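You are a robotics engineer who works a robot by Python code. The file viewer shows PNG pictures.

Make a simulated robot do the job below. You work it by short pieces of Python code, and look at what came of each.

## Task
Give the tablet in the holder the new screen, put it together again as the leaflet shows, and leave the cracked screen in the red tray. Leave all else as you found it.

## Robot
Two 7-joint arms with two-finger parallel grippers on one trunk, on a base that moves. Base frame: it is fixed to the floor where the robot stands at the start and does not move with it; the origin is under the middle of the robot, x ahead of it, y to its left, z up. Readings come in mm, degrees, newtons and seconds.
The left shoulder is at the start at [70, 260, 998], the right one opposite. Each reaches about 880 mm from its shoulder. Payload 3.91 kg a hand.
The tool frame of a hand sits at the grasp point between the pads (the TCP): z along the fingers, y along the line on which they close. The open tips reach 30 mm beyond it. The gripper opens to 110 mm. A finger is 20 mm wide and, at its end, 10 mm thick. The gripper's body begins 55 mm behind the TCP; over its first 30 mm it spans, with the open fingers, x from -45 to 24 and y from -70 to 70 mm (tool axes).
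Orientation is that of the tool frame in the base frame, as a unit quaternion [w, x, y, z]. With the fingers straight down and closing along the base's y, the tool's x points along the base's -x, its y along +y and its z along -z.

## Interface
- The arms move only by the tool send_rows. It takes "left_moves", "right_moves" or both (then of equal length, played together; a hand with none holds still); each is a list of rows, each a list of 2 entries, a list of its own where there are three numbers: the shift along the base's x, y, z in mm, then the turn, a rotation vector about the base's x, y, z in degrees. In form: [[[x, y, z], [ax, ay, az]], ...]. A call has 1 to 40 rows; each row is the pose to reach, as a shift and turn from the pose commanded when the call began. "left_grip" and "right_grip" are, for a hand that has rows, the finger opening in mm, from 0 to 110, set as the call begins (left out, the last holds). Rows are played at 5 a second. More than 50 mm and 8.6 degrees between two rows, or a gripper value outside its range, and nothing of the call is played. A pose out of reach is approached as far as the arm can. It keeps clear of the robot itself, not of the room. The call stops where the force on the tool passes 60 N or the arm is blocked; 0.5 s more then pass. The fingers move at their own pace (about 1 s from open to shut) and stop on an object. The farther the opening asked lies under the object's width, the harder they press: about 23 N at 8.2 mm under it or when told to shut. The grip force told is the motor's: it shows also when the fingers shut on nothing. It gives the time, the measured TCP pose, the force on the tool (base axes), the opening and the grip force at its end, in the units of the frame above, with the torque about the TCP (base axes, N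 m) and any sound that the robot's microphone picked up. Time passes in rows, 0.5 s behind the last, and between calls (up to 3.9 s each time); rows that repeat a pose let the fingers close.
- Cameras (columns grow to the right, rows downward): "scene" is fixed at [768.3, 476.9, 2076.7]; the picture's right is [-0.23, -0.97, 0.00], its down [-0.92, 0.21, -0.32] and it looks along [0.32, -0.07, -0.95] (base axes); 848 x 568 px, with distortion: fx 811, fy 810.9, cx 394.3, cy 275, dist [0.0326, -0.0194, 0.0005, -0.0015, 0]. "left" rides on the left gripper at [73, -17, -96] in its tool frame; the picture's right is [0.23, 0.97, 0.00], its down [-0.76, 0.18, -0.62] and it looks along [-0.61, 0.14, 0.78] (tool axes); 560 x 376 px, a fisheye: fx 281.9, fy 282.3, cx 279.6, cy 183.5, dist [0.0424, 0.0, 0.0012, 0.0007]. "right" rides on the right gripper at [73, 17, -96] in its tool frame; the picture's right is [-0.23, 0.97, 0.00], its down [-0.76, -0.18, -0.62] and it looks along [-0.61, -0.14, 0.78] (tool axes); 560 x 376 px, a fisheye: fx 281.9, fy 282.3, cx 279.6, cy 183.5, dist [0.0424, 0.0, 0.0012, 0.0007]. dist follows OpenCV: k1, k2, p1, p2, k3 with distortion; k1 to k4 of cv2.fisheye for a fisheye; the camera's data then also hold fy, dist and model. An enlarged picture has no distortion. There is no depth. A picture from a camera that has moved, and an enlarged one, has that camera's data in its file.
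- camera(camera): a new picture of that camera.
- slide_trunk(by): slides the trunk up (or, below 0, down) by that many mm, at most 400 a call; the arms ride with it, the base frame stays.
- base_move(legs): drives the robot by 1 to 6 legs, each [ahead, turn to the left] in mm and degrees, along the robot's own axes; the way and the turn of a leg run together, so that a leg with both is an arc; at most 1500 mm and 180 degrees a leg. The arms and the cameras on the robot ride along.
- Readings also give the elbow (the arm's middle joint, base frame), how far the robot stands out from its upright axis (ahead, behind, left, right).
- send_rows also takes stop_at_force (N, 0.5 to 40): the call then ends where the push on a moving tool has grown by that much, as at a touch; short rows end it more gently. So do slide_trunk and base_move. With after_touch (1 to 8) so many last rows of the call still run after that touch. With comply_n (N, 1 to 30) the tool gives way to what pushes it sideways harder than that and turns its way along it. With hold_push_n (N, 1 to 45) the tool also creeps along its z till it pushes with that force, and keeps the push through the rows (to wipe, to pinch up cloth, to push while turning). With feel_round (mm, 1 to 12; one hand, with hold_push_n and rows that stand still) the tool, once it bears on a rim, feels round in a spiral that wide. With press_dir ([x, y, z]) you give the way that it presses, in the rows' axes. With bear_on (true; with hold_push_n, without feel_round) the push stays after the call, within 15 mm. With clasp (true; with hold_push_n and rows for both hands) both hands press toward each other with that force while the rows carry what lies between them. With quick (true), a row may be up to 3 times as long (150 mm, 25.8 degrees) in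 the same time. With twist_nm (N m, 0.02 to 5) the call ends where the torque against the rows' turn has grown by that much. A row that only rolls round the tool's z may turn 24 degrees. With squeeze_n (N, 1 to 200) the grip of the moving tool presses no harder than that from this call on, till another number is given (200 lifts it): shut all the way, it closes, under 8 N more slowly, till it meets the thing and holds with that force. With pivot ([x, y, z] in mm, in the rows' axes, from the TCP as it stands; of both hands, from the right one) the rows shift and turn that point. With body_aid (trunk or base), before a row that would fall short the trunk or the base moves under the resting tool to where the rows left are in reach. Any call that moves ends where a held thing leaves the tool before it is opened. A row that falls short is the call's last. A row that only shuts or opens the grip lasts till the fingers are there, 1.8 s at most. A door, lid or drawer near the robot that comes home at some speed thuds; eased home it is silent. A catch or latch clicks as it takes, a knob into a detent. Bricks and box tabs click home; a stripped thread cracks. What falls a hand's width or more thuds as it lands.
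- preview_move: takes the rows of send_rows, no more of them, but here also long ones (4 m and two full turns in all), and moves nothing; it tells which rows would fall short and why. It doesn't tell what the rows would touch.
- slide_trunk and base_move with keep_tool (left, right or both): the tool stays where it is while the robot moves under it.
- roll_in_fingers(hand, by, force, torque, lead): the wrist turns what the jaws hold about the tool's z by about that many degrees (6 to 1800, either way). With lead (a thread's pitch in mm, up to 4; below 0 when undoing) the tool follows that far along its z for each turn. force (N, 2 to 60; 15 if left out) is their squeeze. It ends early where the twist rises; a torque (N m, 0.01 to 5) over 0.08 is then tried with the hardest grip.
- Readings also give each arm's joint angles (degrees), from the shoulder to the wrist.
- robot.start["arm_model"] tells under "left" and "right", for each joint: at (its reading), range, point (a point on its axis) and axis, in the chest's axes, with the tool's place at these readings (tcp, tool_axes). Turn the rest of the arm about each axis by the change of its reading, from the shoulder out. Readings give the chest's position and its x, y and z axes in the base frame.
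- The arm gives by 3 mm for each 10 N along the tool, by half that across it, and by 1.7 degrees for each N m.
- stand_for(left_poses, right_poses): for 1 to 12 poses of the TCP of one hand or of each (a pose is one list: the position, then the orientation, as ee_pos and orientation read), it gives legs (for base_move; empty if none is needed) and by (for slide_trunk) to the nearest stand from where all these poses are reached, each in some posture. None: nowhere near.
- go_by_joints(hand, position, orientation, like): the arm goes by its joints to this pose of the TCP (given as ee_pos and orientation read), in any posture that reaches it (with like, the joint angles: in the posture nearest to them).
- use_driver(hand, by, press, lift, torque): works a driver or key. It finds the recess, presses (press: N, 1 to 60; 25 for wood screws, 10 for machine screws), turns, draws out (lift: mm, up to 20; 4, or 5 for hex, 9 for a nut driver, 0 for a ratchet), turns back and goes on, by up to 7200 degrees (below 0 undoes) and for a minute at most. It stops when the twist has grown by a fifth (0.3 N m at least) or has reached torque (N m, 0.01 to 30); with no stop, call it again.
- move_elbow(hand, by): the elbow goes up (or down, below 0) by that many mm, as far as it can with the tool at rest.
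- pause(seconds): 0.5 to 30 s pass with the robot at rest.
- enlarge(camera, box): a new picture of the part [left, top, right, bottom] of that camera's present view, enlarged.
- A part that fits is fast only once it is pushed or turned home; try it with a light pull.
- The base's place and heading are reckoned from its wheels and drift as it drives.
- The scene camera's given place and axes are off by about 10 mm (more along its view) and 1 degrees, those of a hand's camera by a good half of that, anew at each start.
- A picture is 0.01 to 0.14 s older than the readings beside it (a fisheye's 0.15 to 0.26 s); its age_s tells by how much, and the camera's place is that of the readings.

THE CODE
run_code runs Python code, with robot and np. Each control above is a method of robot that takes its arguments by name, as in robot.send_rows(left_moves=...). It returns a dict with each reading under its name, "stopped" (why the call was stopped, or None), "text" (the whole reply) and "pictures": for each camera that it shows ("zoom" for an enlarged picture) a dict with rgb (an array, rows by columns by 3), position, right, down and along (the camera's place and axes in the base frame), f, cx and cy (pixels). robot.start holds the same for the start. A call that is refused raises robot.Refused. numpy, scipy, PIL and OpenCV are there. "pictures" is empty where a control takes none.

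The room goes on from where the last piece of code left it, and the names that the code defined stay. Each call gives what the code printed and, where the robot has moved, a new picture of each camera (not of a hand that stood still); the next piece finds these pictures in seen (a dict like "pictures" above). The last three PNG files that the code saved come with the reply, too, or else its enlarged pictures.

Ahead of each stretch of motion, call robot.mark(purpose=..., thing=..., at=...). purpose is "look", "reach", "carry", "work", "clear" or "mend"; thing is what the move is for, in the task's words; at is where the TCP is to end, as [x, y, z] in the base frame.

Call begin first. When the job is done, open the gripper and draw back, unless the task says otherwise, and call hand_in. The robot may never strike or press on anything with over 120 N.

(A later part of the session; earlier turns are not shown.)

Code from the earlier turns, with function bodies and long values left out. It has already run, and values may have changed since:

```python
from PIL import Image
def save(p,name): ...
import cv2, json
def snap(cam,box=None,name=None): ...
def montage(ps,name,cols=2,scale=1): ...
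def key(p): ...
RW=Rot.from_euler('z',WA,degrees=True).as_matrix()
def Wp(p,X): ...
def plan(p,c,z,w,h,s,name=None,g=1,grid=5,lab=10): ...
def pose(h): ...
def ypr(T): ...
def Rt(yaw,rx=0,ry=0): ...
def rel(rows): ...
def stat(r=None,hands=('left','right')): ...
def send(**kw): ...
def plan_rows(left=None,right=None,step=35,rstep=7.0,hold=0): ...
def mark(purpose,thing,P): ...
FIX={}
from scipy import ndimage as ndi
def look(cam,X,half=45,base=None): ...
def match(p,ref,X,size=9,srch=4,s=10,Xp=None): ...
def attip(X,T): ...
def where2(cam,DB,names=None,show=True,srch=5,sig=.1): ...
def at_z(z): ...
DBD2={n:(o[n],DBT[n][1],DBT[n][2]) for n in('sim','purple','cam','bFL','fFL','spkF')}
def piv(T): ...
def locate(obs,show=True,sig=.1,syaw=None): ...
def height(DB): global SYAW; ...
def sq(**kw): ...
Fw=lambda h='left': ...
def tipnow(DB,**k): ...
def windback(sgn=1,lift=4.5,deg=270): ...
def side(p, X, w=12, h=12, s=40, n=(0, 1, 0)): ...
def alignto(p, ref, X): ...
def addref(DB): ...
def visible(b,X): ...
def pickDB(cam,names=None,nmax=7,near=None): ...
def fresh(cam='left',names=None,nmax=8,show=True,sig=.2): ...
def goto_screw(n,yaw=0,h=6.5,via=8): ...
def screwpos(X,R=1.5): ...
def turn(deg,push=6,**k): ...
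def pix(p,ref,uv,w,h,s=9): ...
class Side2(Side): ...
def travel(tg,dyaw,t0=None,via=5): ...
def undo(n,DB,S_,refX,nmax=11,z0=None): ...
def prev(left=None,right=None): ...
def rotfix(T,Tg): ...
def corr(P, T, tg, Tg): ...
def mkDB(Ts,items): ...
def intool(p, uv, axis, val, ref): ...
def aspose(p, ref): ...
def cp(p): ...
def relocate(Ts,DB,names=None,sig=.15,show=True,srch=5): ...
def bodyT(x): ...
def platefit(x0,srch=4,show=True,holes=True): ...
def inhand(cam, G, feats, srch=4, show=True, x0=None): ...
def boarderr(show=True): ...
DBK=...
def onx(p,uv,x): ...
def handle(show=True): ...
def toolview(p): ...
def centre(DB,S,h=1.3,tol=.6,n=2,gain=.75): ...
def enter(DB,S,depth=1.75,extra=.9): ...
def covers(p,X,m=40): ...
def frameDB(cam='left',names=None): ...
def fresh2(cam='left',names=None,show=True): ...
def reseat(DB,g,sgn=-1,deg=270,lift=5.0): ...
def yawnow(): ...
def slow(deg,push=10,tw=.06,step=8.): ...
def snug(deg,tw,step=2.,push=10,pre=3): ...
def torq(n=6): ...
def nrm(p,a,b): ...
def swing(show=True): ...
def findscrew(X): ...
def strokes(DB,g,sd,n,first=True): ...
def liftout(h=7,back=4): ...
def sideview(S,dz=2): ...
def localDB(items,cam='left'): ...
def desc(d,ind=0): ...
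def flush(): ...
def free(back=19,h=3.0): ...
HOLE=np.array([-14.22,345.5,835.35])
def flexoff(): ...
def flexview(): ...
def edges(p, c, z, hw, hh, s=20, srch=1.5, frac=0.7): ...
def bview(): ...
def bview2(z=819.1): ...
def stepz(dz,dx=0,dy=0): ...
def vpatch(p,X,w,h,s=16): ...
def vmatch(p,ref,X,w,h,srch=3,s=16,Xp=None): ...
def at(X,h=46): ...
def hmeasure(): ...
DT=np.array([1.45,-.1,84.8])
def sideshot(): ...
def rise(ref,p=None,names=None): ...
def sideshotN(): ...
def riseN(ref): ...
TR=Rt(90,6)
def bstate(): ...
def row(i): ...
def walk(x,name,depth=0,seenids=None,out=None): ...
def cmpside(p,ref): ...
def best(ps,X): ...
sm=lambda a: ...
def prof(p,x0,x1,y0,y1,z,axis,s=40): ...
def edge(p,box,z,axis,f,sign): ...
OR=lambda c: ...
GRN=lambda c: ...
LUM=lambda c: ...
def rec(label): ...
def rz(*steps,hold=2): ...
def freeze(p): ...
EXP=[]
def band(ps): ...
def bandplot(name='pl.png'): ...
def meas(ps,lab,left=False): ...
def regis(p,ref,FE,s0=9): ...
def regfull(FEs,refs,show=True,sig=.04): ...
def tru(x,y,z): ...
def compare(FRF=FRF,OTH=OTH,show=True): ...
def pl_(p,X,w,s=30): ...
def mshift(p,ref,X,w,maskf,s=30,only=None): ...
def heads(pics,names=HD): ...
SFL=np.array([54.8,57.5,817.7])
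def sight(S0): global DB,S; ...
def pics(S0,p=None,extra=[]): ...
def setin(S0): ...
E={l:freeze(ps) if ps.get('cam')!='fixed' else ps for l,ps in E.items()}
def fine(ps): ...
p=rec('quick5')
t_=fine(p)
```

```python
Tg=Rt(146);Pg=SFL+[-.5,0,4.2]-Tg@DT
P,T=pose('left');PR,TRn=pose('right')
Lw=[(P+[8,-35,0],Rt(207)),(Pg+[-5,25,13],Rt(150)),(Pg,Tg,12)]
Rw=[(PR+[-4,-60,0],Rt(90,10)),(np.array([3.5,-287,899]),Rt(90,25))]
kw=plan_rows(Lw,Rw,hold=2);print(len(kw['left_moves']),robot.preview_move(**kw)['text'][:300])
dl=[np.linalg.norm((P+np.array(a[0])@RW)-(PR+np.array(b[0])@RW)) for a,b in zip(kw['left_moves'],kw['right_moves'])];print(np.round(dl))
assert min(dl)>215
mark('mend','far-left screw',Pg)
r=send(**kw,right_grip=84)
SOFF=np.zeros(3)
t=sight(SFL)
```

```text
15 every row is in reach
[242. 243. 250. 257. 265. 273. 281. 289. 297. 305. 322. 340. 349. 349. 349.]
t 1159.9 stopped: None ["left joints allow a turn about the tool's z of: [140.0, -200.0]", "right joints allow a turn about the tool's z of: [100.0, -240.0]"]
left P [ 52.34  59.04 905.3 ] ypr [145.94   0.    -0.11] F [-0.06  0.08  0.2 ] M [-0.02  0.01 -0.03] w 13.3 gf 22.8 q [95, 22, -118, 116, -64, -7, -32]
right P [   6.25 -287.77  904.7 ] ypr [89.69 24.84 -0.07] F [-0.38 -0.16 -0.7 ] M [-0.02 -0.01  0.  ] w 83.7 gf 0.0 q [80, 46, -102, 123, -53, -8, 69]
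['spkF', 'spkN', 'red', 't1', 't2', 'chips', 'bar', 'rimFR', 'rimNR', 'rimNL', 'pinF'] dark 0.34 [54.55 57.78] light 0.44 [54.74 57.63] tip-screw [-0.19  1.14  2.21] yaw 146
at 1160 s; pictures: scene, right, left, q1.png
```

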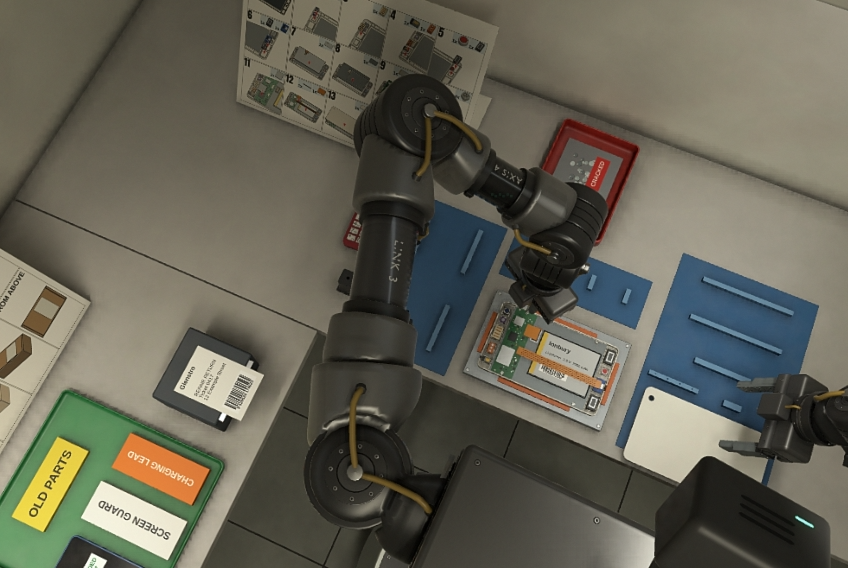

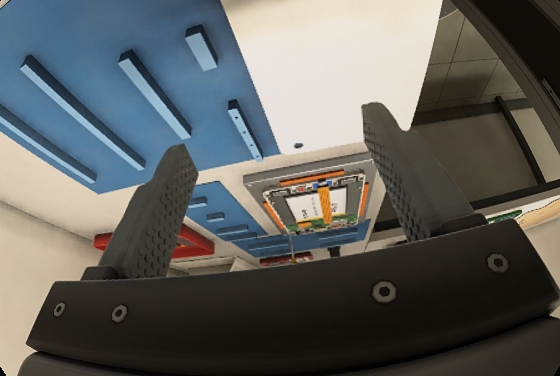

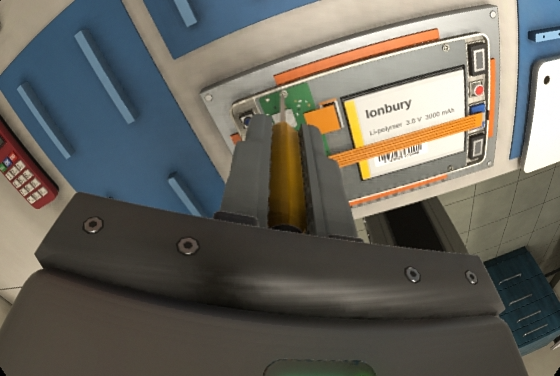

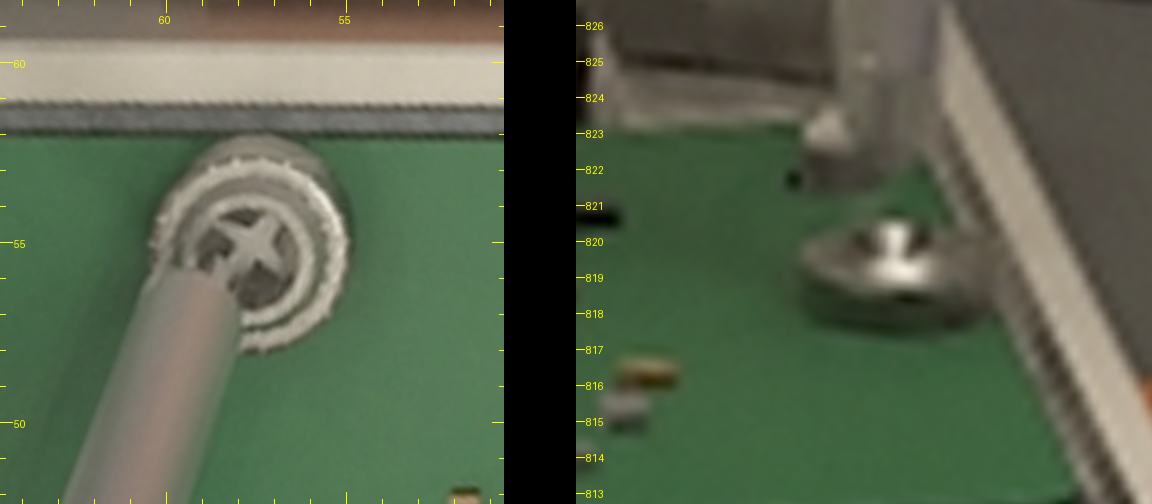

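```python
QA=setin(SFL)
```

```text
tip-screw [-0.18  1.12  2.22]
  tip-screw [ 0.59 -0.6   1.65]
  tip-screw [ 0.62 -0.48  1.64]
  tip-screw [-0.02  0.46  2.28]
  in: tip-screw [-0.07  0.11 -0.97] F [ 1.11 -1.67  3.1 ]
  cap moved [-0.04 -0.05] 0.93
at 1163 s; pictures: scene, left, q1.png
```

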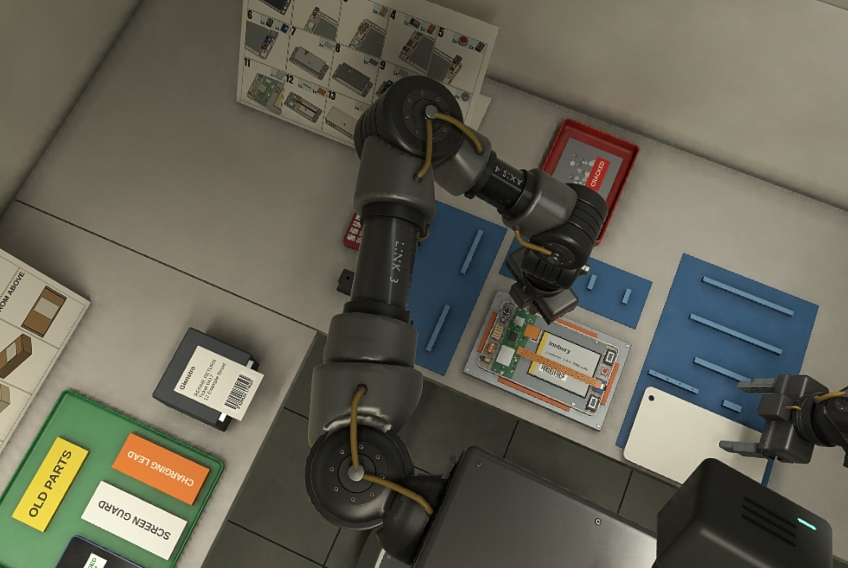

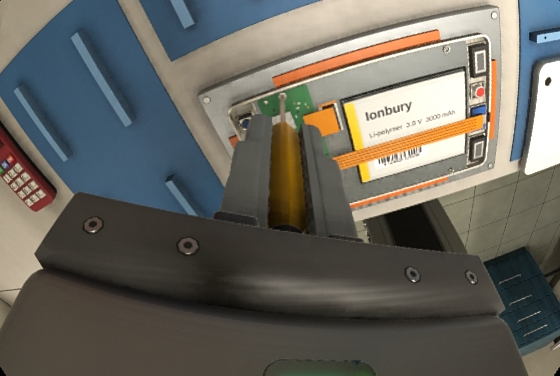

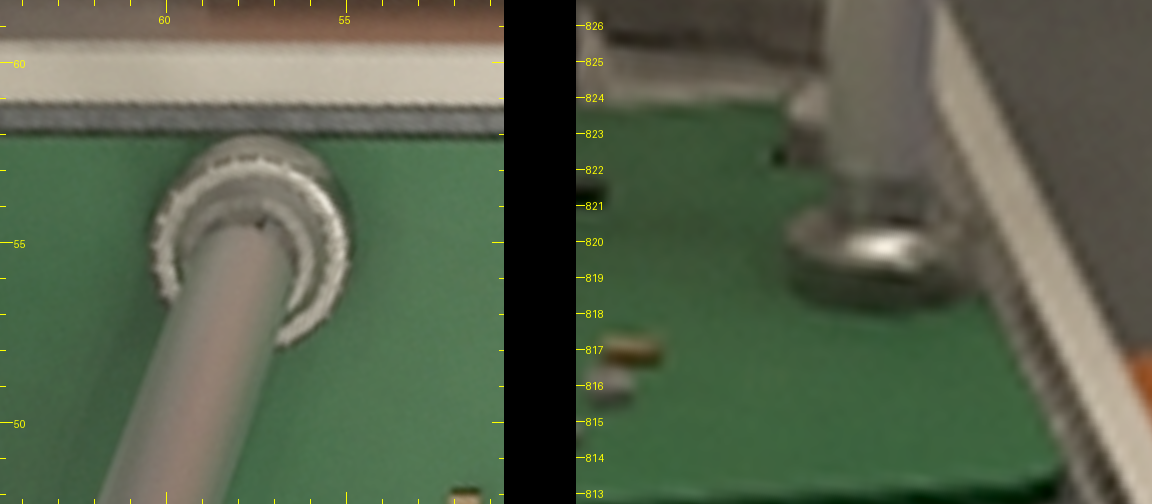

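```python
def sshot():
    b=snap('right');FIX.pop(key(b),None);return freeze(look('right',np.array([40,52,817.]),42,b))
SR0=sshot()
SF={'wallc':([55,97,817],8,4,1),'cam':([43,89,818],11,6,1),'purple':([27,89,818],10,5,1),'sim':([5,89,817.4],14,4,1),'shield2':([35,60,817.6],17,3,0),'smds':([45,49,816.5],10,4,0),'chip':([7,60,817],15,2.5,0),'boardc':([52,41,816],6,3,0),'bfar':([27,49,819.7],22,2,0),'bnear':([27,27,819],22,2.5,0),'rimc':([38,23,816],5,4,0),'yel':([20,17,819.2],36,3,0),'head':([54.5,56,816.8],6,1.6,0)}
o0=np.array([2.5,0,1.6])
def srise(p,ref):
    o={n:vmatch(p,ref,np.array(X,float)+o0,w,h,2.5,s=20) for n,(X,w,h,fx) in SF.items()};z0=np.mean([o[n][0] for n in SF if SF[n][3] and o[n][1]>.9],0)
    print('  '+' '.join('%s %.2f/%.2f%s'%(n,*(v[0]-z0),'' if v[1]>.9 else '?') for n,v in o.items()))
SRS=[]
mark('mend','far-left screw',pose('left')[0])
for d in(50,40,35):
    snug(d,.35,step=14,push=9,pre=1);p=sshot();SRS.append(p);print(yawnow());srise(p,SR0)
Image.fromarray(cv2.convertScaleAbs(vpatch(SR0,np.array([35,58,818.])+o0,70,40,22),alpha=1.6)).save('q1.png')
```

```text
| snug turned -49.6 F [ 0.23 -0.82 10.5 ] M [-0.1, -0.07, -0.04] w 13.3 t 1165.1
195.55469092234534
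  wallc 0.08/-0.01 cam -0.04/-0.01 purple -0.01/0.02 sim -0.03/0.01 shield2 -0.02/0.02 smds -0.03/0.02 chip -0.04/0.04 boardc -0.21/-0.00 bfar -0.02/0.01 bnear -0.19/0.01 rimc 0.03/0.01 yel -0.00/0.01 head -0.04/-0.00
 | snug turned -39.8 F [-0.81  0.77 12.8 ] M [0.1, -0.05, -0.05] w 13.3 t 1166.5
235.40002119125197
  wallc 0.10/0.00 cam -0.05/0.00 purple -0.03/0.00 sim -0.02/0.00 shield2 -0.08/0.04 smds -0.03/0.04 chip -0.06/0.04 boardc -0.18/0.03 bfar -0.05/0.03 bnear -0.05/0.00 rimc 0.03/0.01 yel 0.01/0.01 head -0.03/0.02
 | snug turned -35.1 F [-0.79  0.91  9.2 ] M [0.03, -0.01, -0.02] w 13.3 t 1168.1
270.50336443216975
  wallc 0.26/-0.07 cam -0.10/0.01 purple -0.08/0.01 sim -0.08/0.03 shield2 -0.14/0.10 smds -0.12/0.10 chip -0.11/0.10 boardc -0.11/0.08 bfar -0.10/0.09 bnear 0.02/0.04 rimc -0.04/0.06 yel -0.05/0.05 head -0.14/0.07
at 1168 s; pictures: scene, left, q1.png
```

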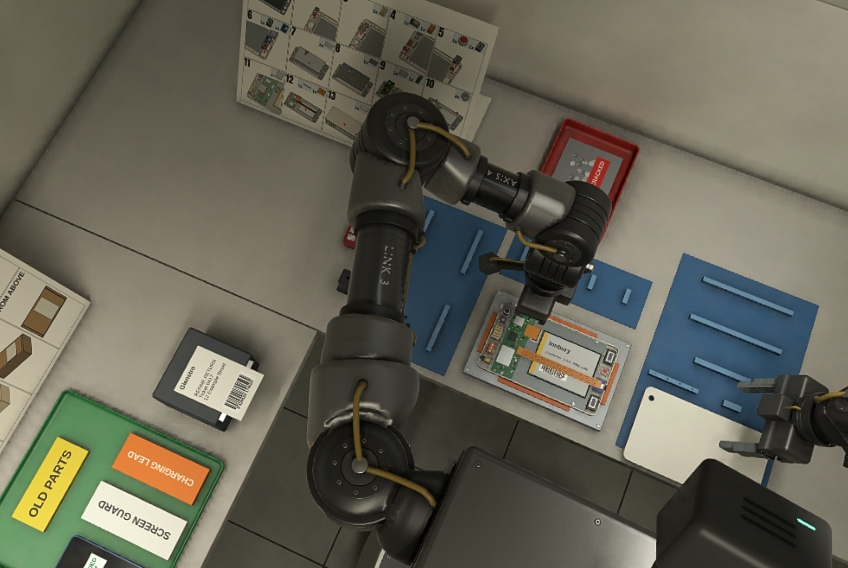

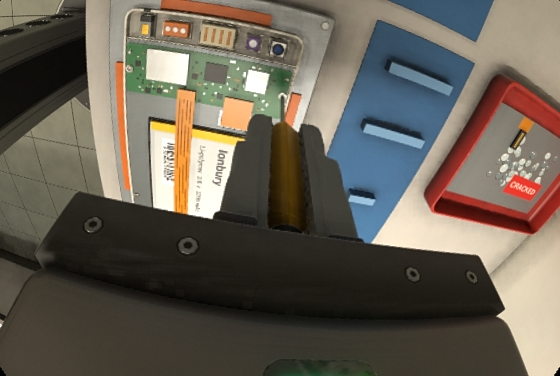

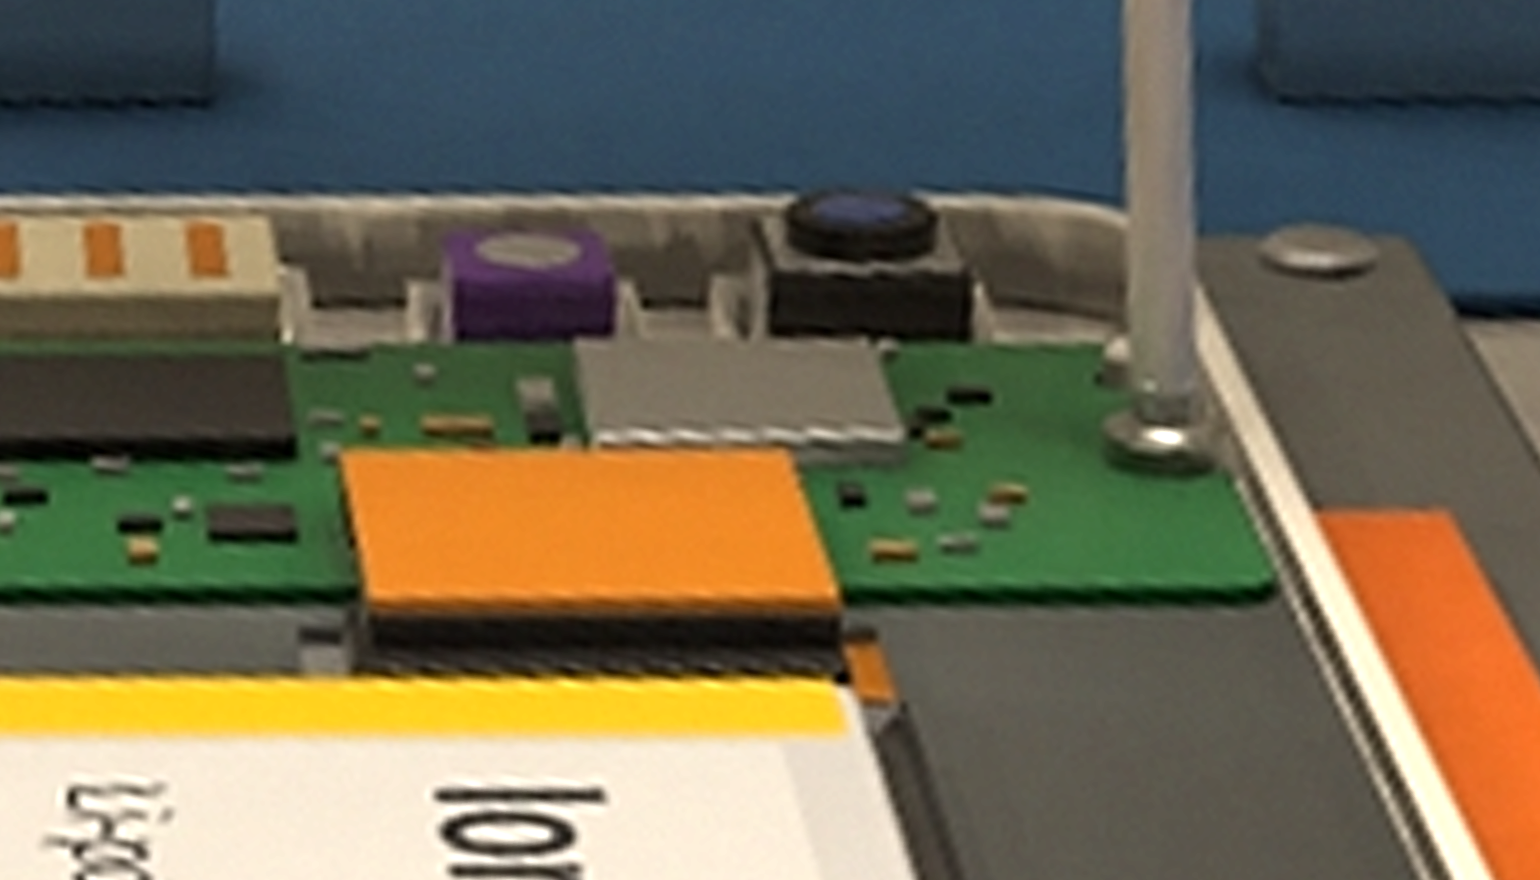

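```python
snug(45,.35,step=14,push=7,pre=1);p=sshot();SRS.append(p);print(yawnow());srise(p,SR0)
mark('clear','far-left screw',pose('left')[0]+[0,0,6])
free(-19,4.6);p=sshot();SRS.append(p);srise(p,SR0)
P,T,D_=fresh2('left');print(P+T@DT);QC=pics(SFL,extra=[QA])
```

```text
| snug turned -44.7 F [-0.32  0.26  3.8 ] M [0.02, 0.07, -0.03] w 13.3 t 1169.8
315.1601209101273
  wallc 0.23/-0.05 cam -0.11/0.03 purple -0.07/0.01 sim -0.04/0.01 shield2 -0.20/0.17 smds -0.17/0.20 chip -0.14/0.14 boardc -0.40/0.17 bfar -0.16/0.14 bnear 0.06/0.04 rimc -0.04/0.06 yel -0.03/0.07 head -0.15/0.11
  cap moved [-0.06 -0.03] 0.93
[-0.11 -0.7  -0.6 ]
  wallc 1.22/-0.24? cam -0.02/0.01 purple -0.00/-0.00 sim 0.03/-0.01 shield2 -0.14/0.12 smds -0.15/0.13 chip -0.10/0.10 boardc -0.16/0.12 bfar -0.09/0.09 bnear 0.06/0.03 rimc -0.09/0.03 yel -0.04/0.03 head -0.15/0.08
left TCP [ 56.21  57.12 904.24] ypr [-63.29  -0.03   0.26] tip [ 56.08  57.11 874.24] corr [-0.02  0.03  0.22 -2.22  1.16  1.43] res [0.19 0.01 0.16]
  ncc {'purple': 0.89, 'cam': 0.76, 'spkN': 0.95}
[ 55.09  58.33 819.44]
at 1172 s; pictures: scene, left, q1.png
```

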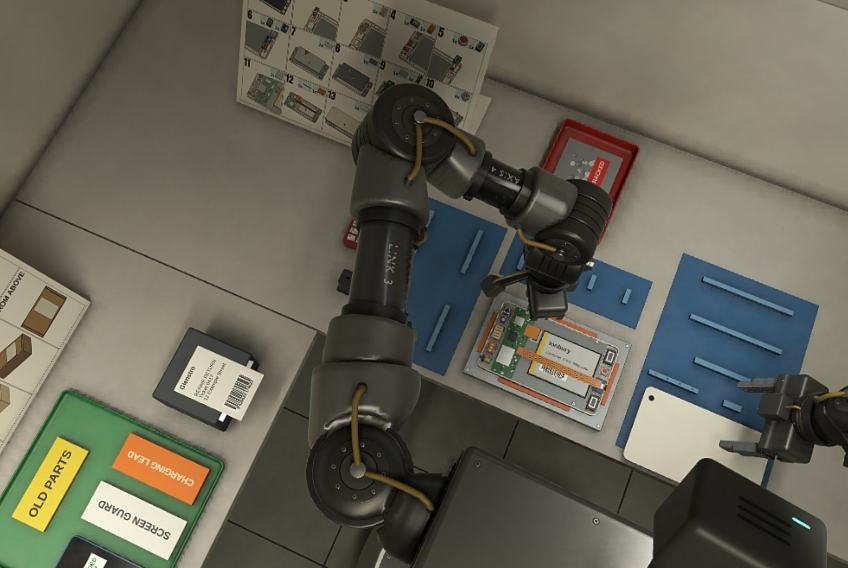

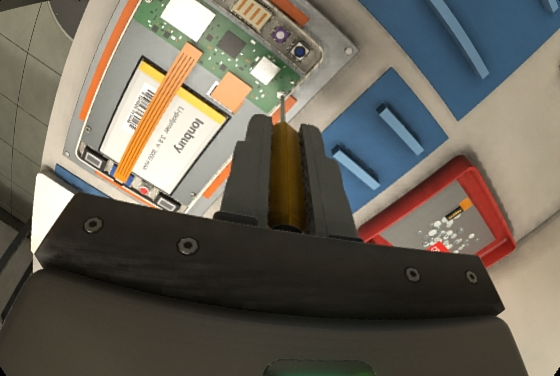

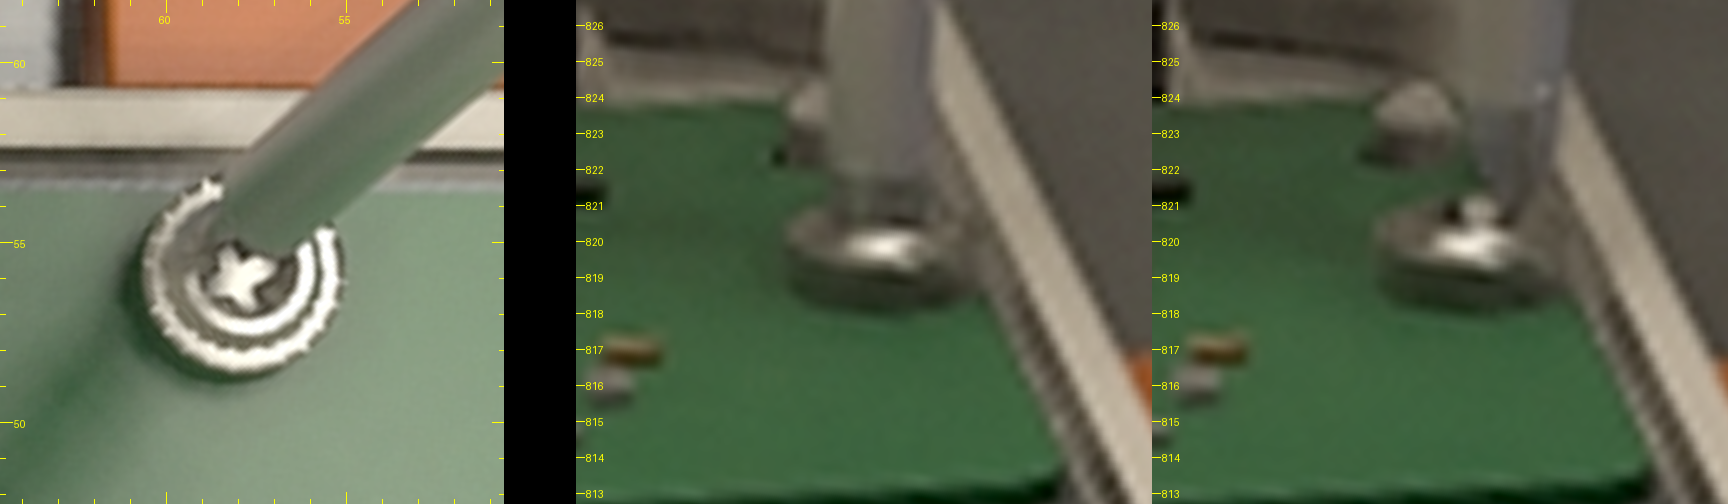

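```python
print(desc(DBD2))
refL=freeze(DBD2['cam'][0]);Xc=np.array([46,72,817.]);nowL=look('left',Xc,45)
print(cp(refL)['position'].round(1),cp(nowL)['position'].round(1))
its=[('pin',[53.8,70.2,818.3],2.6),('corner',[56,95,817],9),('rib',[54,79.5,815],(3,6)),('smdA',[46,65.5,816.9],4),('smdB',[44.5,61,816.9],4),('shc',[42.5,71,817.8],4),('smdC',[43,50,816.9],7),('bcorner',[55,75,816.3],3)]
for n,X,s in its:
    X=np.array(X,float);m=match(nowL,refL,X,s,2.5,s=20);o=cp(nowL)['position'];print(n,np.round(m[2]-X,2)[:2],round(m[1],2),'slope',((X-o)[:2]/(o[2]-X[2])).round(2))
montage([plan(p,(48,72),817,52,28,17,None,.7,1,5) for p in(refL,nowL)],'q1.png',1)
```

```text
{sim: [<pic left tip [ 54.5   57.89 875.32] ypr [-52.67  -0.09  -0.08] w 13.3>, [  4.  88. 817.], [12, 18]], purple: [<pic left tip [ 54.5   57.89 875.32] ypr [-52.67  -0.09  -0.08] w 13.3>, [ 27.   88.7 817.5], 7], cam: [<pic left tip [ 54.5   57.89 875.32] ypr [-52.67  -0.09  -0.08] w 13.3>, [ 44.   88.6 819. ], 8], bFL: [<pic left tip [ 54.5   57.89 875.32] ypr [-52.67  -0.09  -0.08] w 13.3>, [ 70.09 109.54 810.42], 9], fFL: [<pic left tip [ 54.5   57.89 875.32] ypr [-52.67  -0.09  -0.08] w 13.3>, [ 66.37  59.9  812.8 ], 8], spkF: [<pic left tip [ 54.5   57.89 875.32] ypr [-52.67  -0.09  -0.08] w 13.3>, [ 40.  -89.5 817.4], [10, 16]]}
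[  -1.5  101.8 1002.6] [   9.8  110.4 1001.9]
pin [ 0.2  -0.06] 0.97 slope [ 0.24 -0.22]
corner [0.3  0.02] 0.91 slope [ 0.25 -0.08]
rib [-0.67  0.03] 0.82 slope [ 0.24 -0.17]
smdA [-0.16 -0.02] 0.89 slope [ 0.2  -0.24]
smdB [-0.29 -0.04] 0.96 slope [ 0.19 -0.27]
shc [-0.16  0.08] 0.98 slope [ 0.18 -0.21]
smdC [-0.3  -0.05] 0.99 slope [ 0.18 -0.33]
bcorner [ 0.04 -0.08] 0.96 slope [ 0.24 -0.19]
at 1172 s; pictures: q1.png
```

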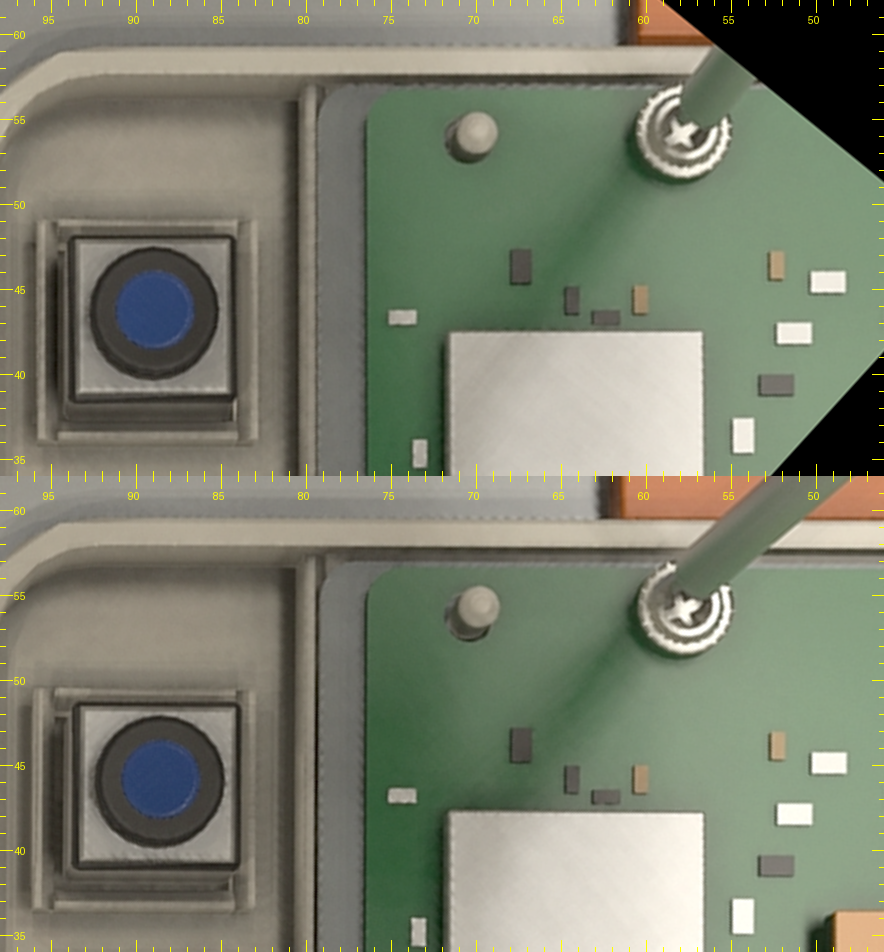

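```python
P,T=pose('left');Tg=Rt(180);Pg=HOLE+[0,-1,12]-Tg@DT;PR,TRn=pose('right')
X=np.array([26.3,46,827.5])
Lw=[(P+[0,0,5],None,8),(P+[-3,14,22],Rt(291)),(Pg+[5,-40,10],Rt(194)),(Pg,Tg)]
Rw=[attip([22,15,842],Rt(90,9),),attip(X+[-1,1.5,0],TR)+(12,)]
Rw=[(PR+[0,12,0],None,4)]+Rw
kw=plan_rows(Lw,Rw,hold=1);print(len(kw['left_moves']),robot.preview_move(**kw)['text'][:300])
dl=[np.linalg.norm((P+np.array(a[0])@RW)-(PR+np.array(b[0])@RW)) for a,b in zip(kw['left_moves'],kw['right_moves'])];print(np.round(dl))
assert min(dl)>215
mark('reach','bridge cable',attip(X,TR)[0])
r=send(**kw,right_grip=0);p=rec('hover6')
```

```text
20 every row is in reach
[346. 357. 370. 382. 377. 366. 355. 343. 332. 322. 311. 301. 290. 281. 278. 287. 297. 307. 312. 312.]
t 1176.0 stopped: None ["left joints allow a turn about the tool's z of: [130.0, -210.0]", "right joints allow a turn about the tool's z of: [90.0, -270.0]"]
left P [-15.55 341.21 933.1 ] ypr [179.93  -0.25   0.04] F [0.35 0.88 0.1 ] M [-0.01 -0.03  0.02] w 13.3 gf 22.8 q [102, 73, -119, 125, -74, -6, -38]
right P [ 23.9   45.04 857.3 ] ypr [90.25  6.26  0.19] F [0.29 0.96 0.3 ] M [-0.02 -0.02  0.01] w 0.0 gf 18.0 q [80, -21, -106, 73, -69, -5, 91]
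hover6 F [0.3 1.  0.3] tip [ 22.35  46.24 828.26] {'near': 25.97, 'xlo': 15.69, 'xhi': 36.02, 'xfar': 15.92, 'far': 47.01, 'sock': 24.15} res {'chip': [-0.05, 0.0], 'bat': [0.0, 0.04], 'win': [-0.0, -0.07]}
at 1176 s; pictures: scene, right, left, 5652_zoom.png
```

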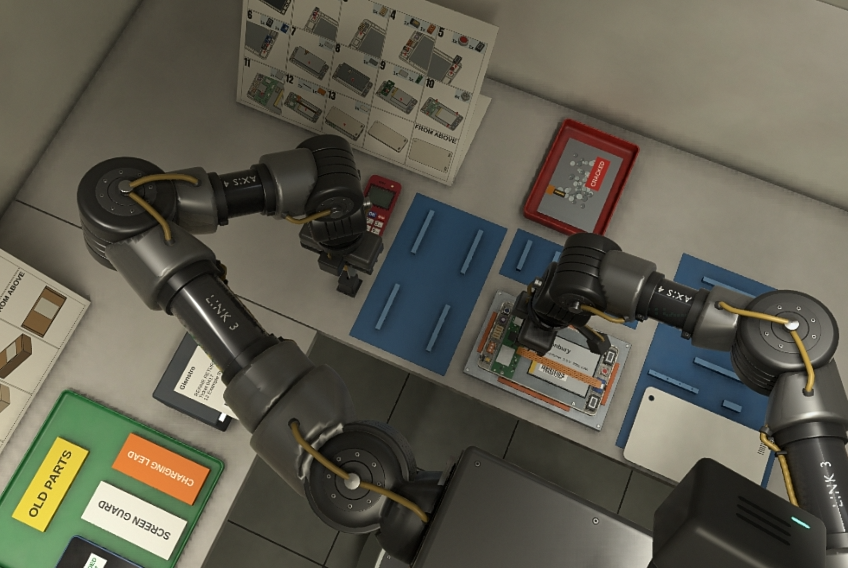

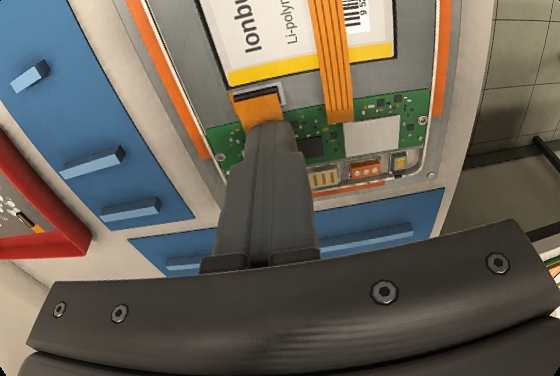

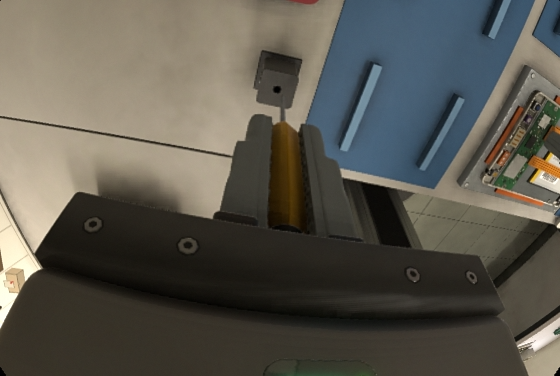

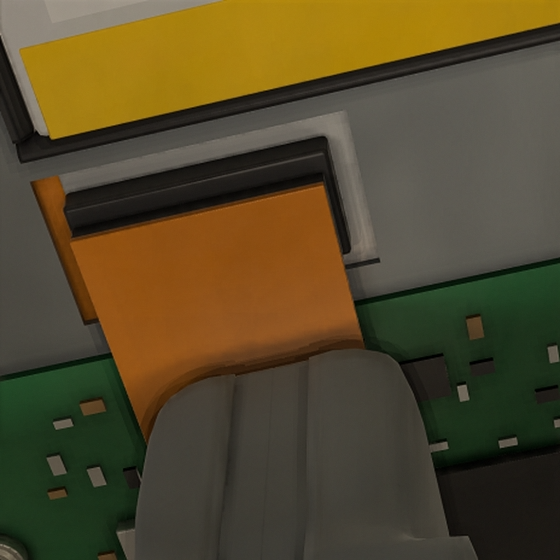

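```python
mark('work','bridge cable',attip([26,45.5,822],TR)[0])
h=rz((1.6,-.3,-.8),(3.0,-.6,-2.0),(3.2,-.6,-3.2),(3.2,-.6,-4.4),(3.2,-.6,-5.6),(3.2,-.6,-6.9),(3.2,-.6,-8.3),(3.2,-.6,-9.5),hold=2);p=rec('press6');t_=fine(p);print((t_[0]-t_[1])/t_[3])
```

```text
['heard: snap'] None
press6 F [-0.4 -2.  12.8] tip [ 26.06  45.23 822.62] {'near': 25.96, 'xlo': 15.66, 'xhi': 35.97, 'xfar': 15.68, 'far': 50.26, 'sock': 24.2} res {'chip': [0.02, -0.01], 'bat': [0.08, 0.04], 'win': [-0.15, -0.01]}
2.1249014912557027
at 1178 s; pictures: scene, right, 5657_zoom.png
```

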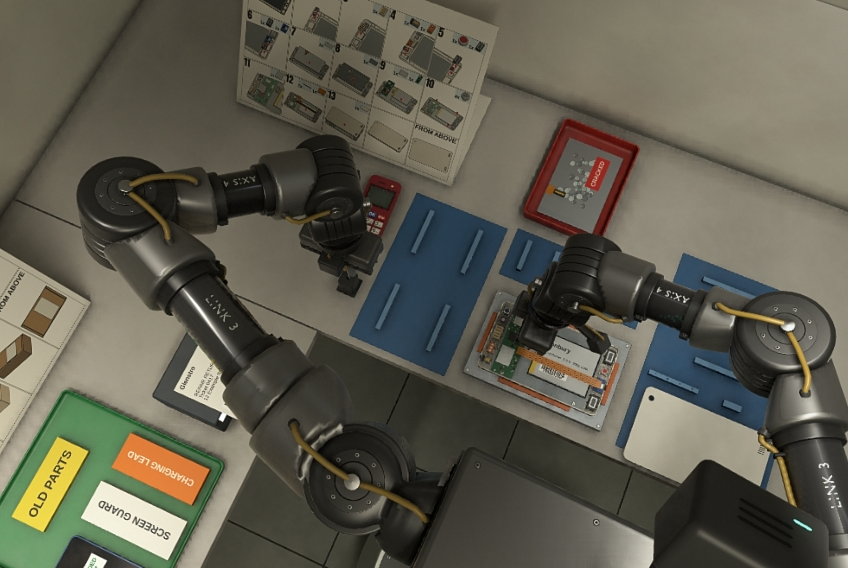

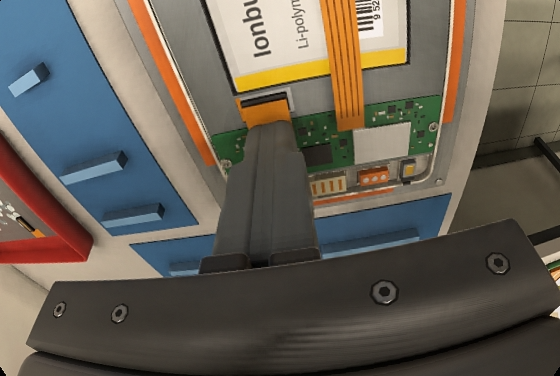

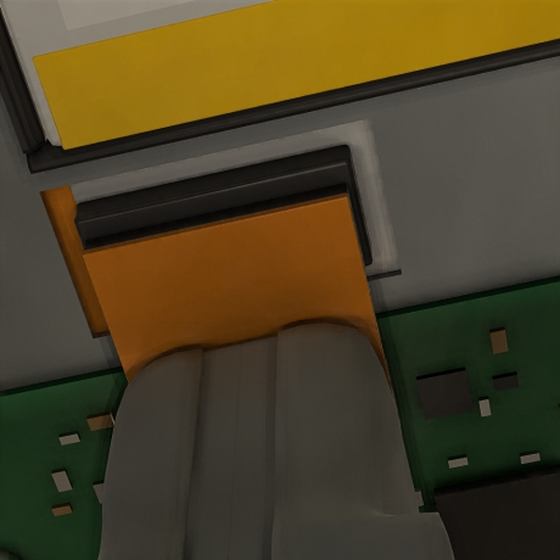

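```python
import inspect
print(stat())
```

```text
left P [-16.79 341.54 933.  ] ypr [179.93  -0.22  -0.07] F [ 0.14 -0.52 -0.4 ] M [ 0.02  0.03 -0.01] w 13.3 gf 22.9 q [102, 73, -119, 125, -73, -7, -38]
right P [ 26.62  44.05 852.  ] ypr [90.09  6.25 -0.07] F [-0.38 -2.02 12.8 ] M [-0.11  0.   -0.02] w 0.0 gf 17.3 q [80, -21, -108, 71, -67, -4, 90]
None
at 1178 s; pictures: none, as the robot has not moved
```

```python
mark('clear','bridge cable',[26.6,44,907])
r=send(right_moves=rel([[[0,0,49]],[[0,0,55]],[[0,0,55]]]))
p=rec('q'); t_=fine(p); print((t_[0]-t_[1])/t_[3]); print(r['text'][-300:])
```

```text
t 1179.1 stopped: None ["right joints allow a turn about the tool's z of: [80.0, -270.0]"]
right P [ 28.4  44.5 903.2] ypr [90.2   6.2   0.09] F [ 0.14  0.48 -0.2 ] M [-0.01 -0.01  0.01] w 0.0 gf 17.1 q [85, -20, -103, 76, -72, -2, 94]
q F [ 0.1  0.5 -0.2] tip [ 27.05  44.24 874.53] {'near': 26.1, 'xlo': 15.65, 'xhi': 35.94, 'xfar': 15.83, 'far': 48.55, 'sock': 23.47} res {'chip': [0.02, 0.05], 'bat': [0.04, 0.1], 'win': [-0.14, -0.37]}
2.0807531336197234
rn about the tool's z of: [80.0, -270.0]
trunk travel left (down, up): [-762.0, 178.0]
robot x, y, heading: [632.8, 350.9, -38.3]
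stands out: [478.0, 284.0, 690.0, 332.0]
chest position: [633.7, 350.0, 1253.0]
chest axes: [[0.7843, -0.6203, -0.0006], [0.6203, 0.7843, -0.0006], [0.0009, 0.0001, 1.0]]
at 1179 s; pictures: scene, right, 5662_zoom.png
```

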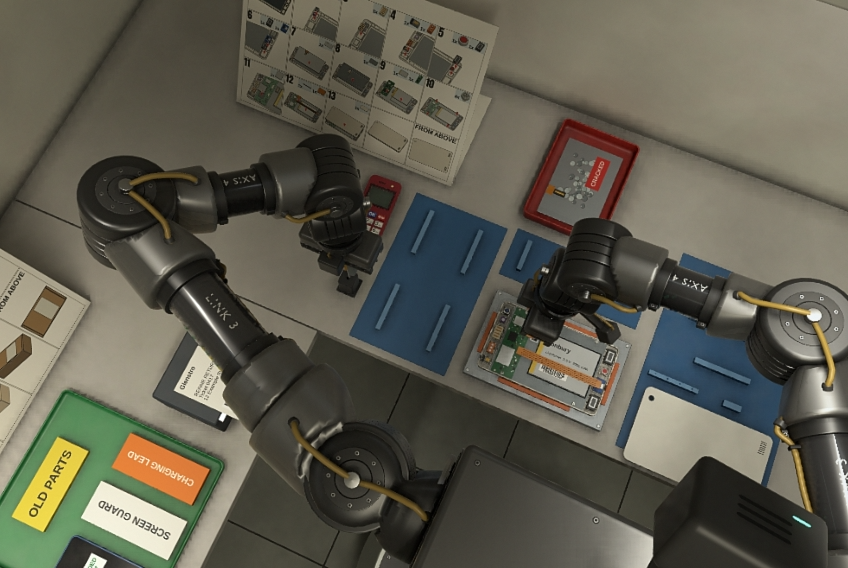

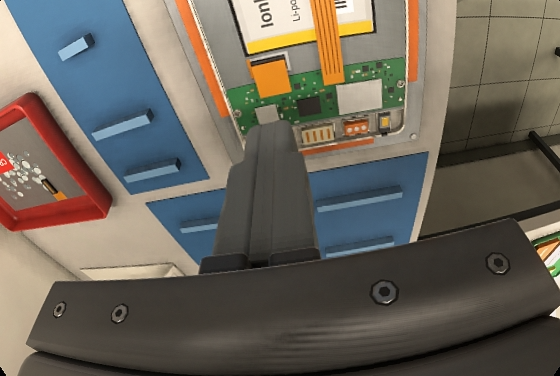

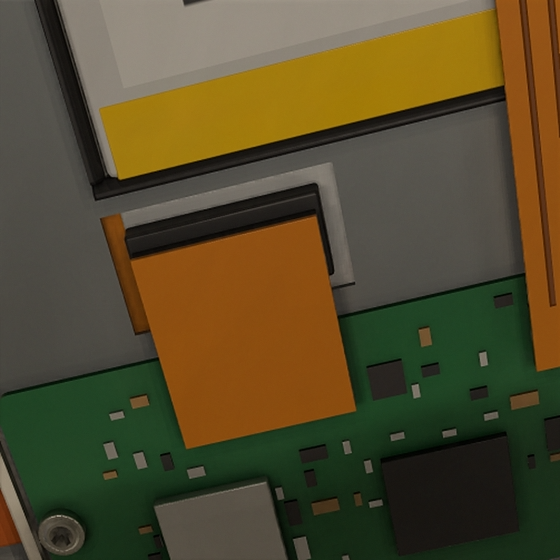

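```python
print(HOLE,DT,desc(DBK))
```

```text
[-14.22 345.5  835.35] [ 1.45 -0.1  84.8 ] {bR: [<pic left tip [-15.02 344.44 854.98] ypr [179.91   0.1   -0.12] w 13.3>, [  3.8 329.8 800. ], 6], bL: [<pic left tip [-15.02 344.44 854.98] ypr [179.91   0.1   -0.12] w 13.3>, [  3.8 362.3 800. ], 6], tR: [<pic left tip [-15.02 344.44 854.98] ypr [179.91   0.1   -0.12] w 13.3>, [ -1.8  333.8  835.35], 5], cam: [<pic left tip [-15.02 344.44 854.98] ypr [179.91   0.1   -0.12] w 13.3>, [ 44.1  88.6 818.6], 8], bFL: [<pic left tip [-15.02 344.44 854.98] ypr [179.91   0.1   -0.12] w 13.3>, [ 70.09 109.54 810.42], 9], brid: [<pic left tip [-15.02 344.44 854.98] ypr [179.91   0.1   -0.12] w 13.3>, [ 92. 179. 812.], [26, 26]]}
at 1179 s; pictures: none, as the robot has not moved
```

```python
FIX.pop(key(snap('left')),None)
P,T,o=where2('left',DBK)
print(P,ypr(T),'bit tip',P+T@DT)
Tg=Rt(180);Pg=HOLE+[0,0,7]-Tg@DT;print(Pg,Pg-P,rotfix(T,Tg))
z=look('left',np.array([-14.2,345.5,830]),45);save(z,'a.png');save(o['base'],'b.png')
```

```text
left TCP [-16.31 341.75 930.91] ypr [-179.94   -0.2     0.02] tip [-16.32 341.64 900.91] corr [ 0.04 -0.03  0.02 -1.18  0.09  0.63] res [0.13 0.04 0.22 0.01]
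  ncc {'bR': 0.98, 'bL': 0.97, 'tR': 0.51, 'cam': 0.24, 'bFL': 0.89, 'brid': 0.15}
[-16.31 341.75 930.91] [-179.94   -0.2     0.02] bit tip [-14.88 341.55 846.11]
[-15.67 345.4  927.15] [ 0.64  3.65 -3.76] [ 0.2  -0.02 -0.06]
at 1179 s; pictures: a.png, b.png
```

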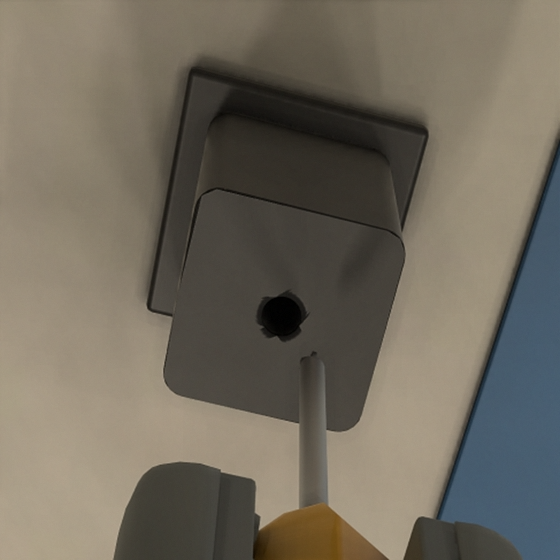

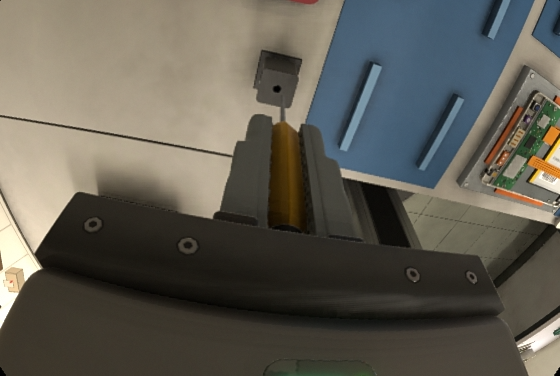

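```python
print(Wp(z,P+T@DT),Wp(z,HOLE),Wp(z,P+T@(np.array(DT)+[0,0,1])))
mark('carry','screwdriver',[-15.7,345.4,885])
d=Pg-P+[0,0,-3]
send(left_moves=rel([[d*.5,rotfix(T,Tg)*.5],[d,rotfix(T,Tg)],[d,rotfix(T,Tg)]]))
FIX.pop(key(snap('left')),None)
P,T,o=where2('left',DBK)
print(P,ypr(T),'bit tip',P+T@DT)
z=look('left',np.array([-14.2,345.5,830]),45);save(z,'a.png')
print(Wp(z,P+T@DT),Wp(z,HOLE))
```

```text
[[311.14 358.79]] [[280.89 314.38]] [[311.08 355.7 ]]
t 1179.8 stopped: None ["left joints allow a turn about the tool's z of: [130.0, -210.0]"]
left P [-16.28 347.26 925.9 ] ypr [179.93  -0.25   0.04] F [ 0.33 -0.62 -0.7 ] M [0.03 0.01 0.  ] w 13.3 gf 22.4 q [101, 73, -119, 124, -72, -8, -39]
left TCP [-15.92 345.87 924.41] ypr [-179.93   -0.23    0.1 ] tip [-15.97 345.75 894.41] corr [ 0.01 -0.06  0.05  0.74 -0.15  1.11] res [0.13 0.06 0.22 0.02]
  ncc {'bR': 0.98, 'bL': 0.98, 'tR': 0.85, 'cam': 0.23, 'bFL': 0.88, 'brid': 0.16}
[-15.92 345.87 924.41] [-179.93   -0.23    0.1 ] bit tip [-14.62 345.63 839.6 ]
[[274.92 328.59]] [[276.34 312.49]]
at 1180 s; pictures: scene, left, a.png
```

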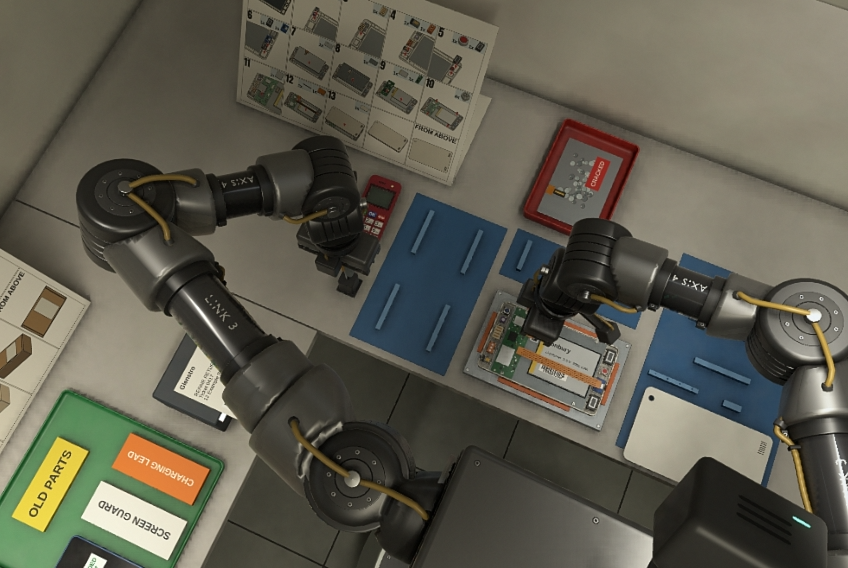

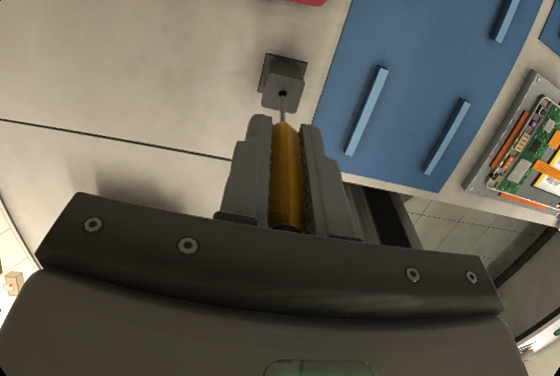

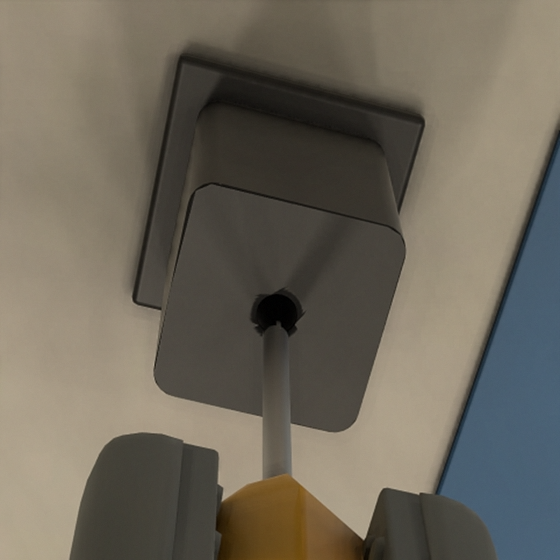

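```python
rows=[[[.3*min(1,z_/6),-.1,-z_]] for z_ in (3,6,10,14,18,22,26,30,33,35.5,37,38,39,40)]
r=send(left_moves=rel(rows),stop_at_force=2.5)
FIX.pop(key(snap('left')),None)
P,T,o=where2('left',DBK)
print(P,ypr(T),'bit tip',P+T@DT)
z=look('left',np.array([-14.2,345.5,840]),60);save(z,'a.png')
```

```text
t 1180.8 stopped: stopped in row 3 (left hand): the force on the tool changed by as much as was asked; the commanded pose now lies on the row's line, as far along as the tool got ["left joints allow a turn about the tool's z of: [130.0, -210.0]", "stopped in row 3 (left hand): the force on the tool changed by as much as was asked; the commanded pose now lies on the row's line, as far along as the tool got"]
left P [-17.4  346.92 922.4 ] ypr [179.93  -0.33  -0.11] F [-0.15 -0.98  1.  ] M [-0.05  0.    0.  ] w 13.3 gf 22.8 q [101, 74, -119, 124, -72, -8, -40]
left TCP [-16.7  347.27 921.52] ypr [-179.97   -0.28   -0.05] tip [-16.67 347.12 891.52] corr [-0.04 -0.06 -0.12 -0.47 -0.47 -0.5 ] res [0.16 0.11 0.15 0.03]
  ncc {'bR': 0.98, 'bL': 0.98, 'tR': 0.87, 'cam': 0.25, 'bFL': 0.88, 'brid': 0.16}
[-16.7  347.27 921.52] [-179.97   -0.28   -0.05] bit tip [-15.18 346.96 836.73]
at 1181 s; pictures: scene, a.png
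```

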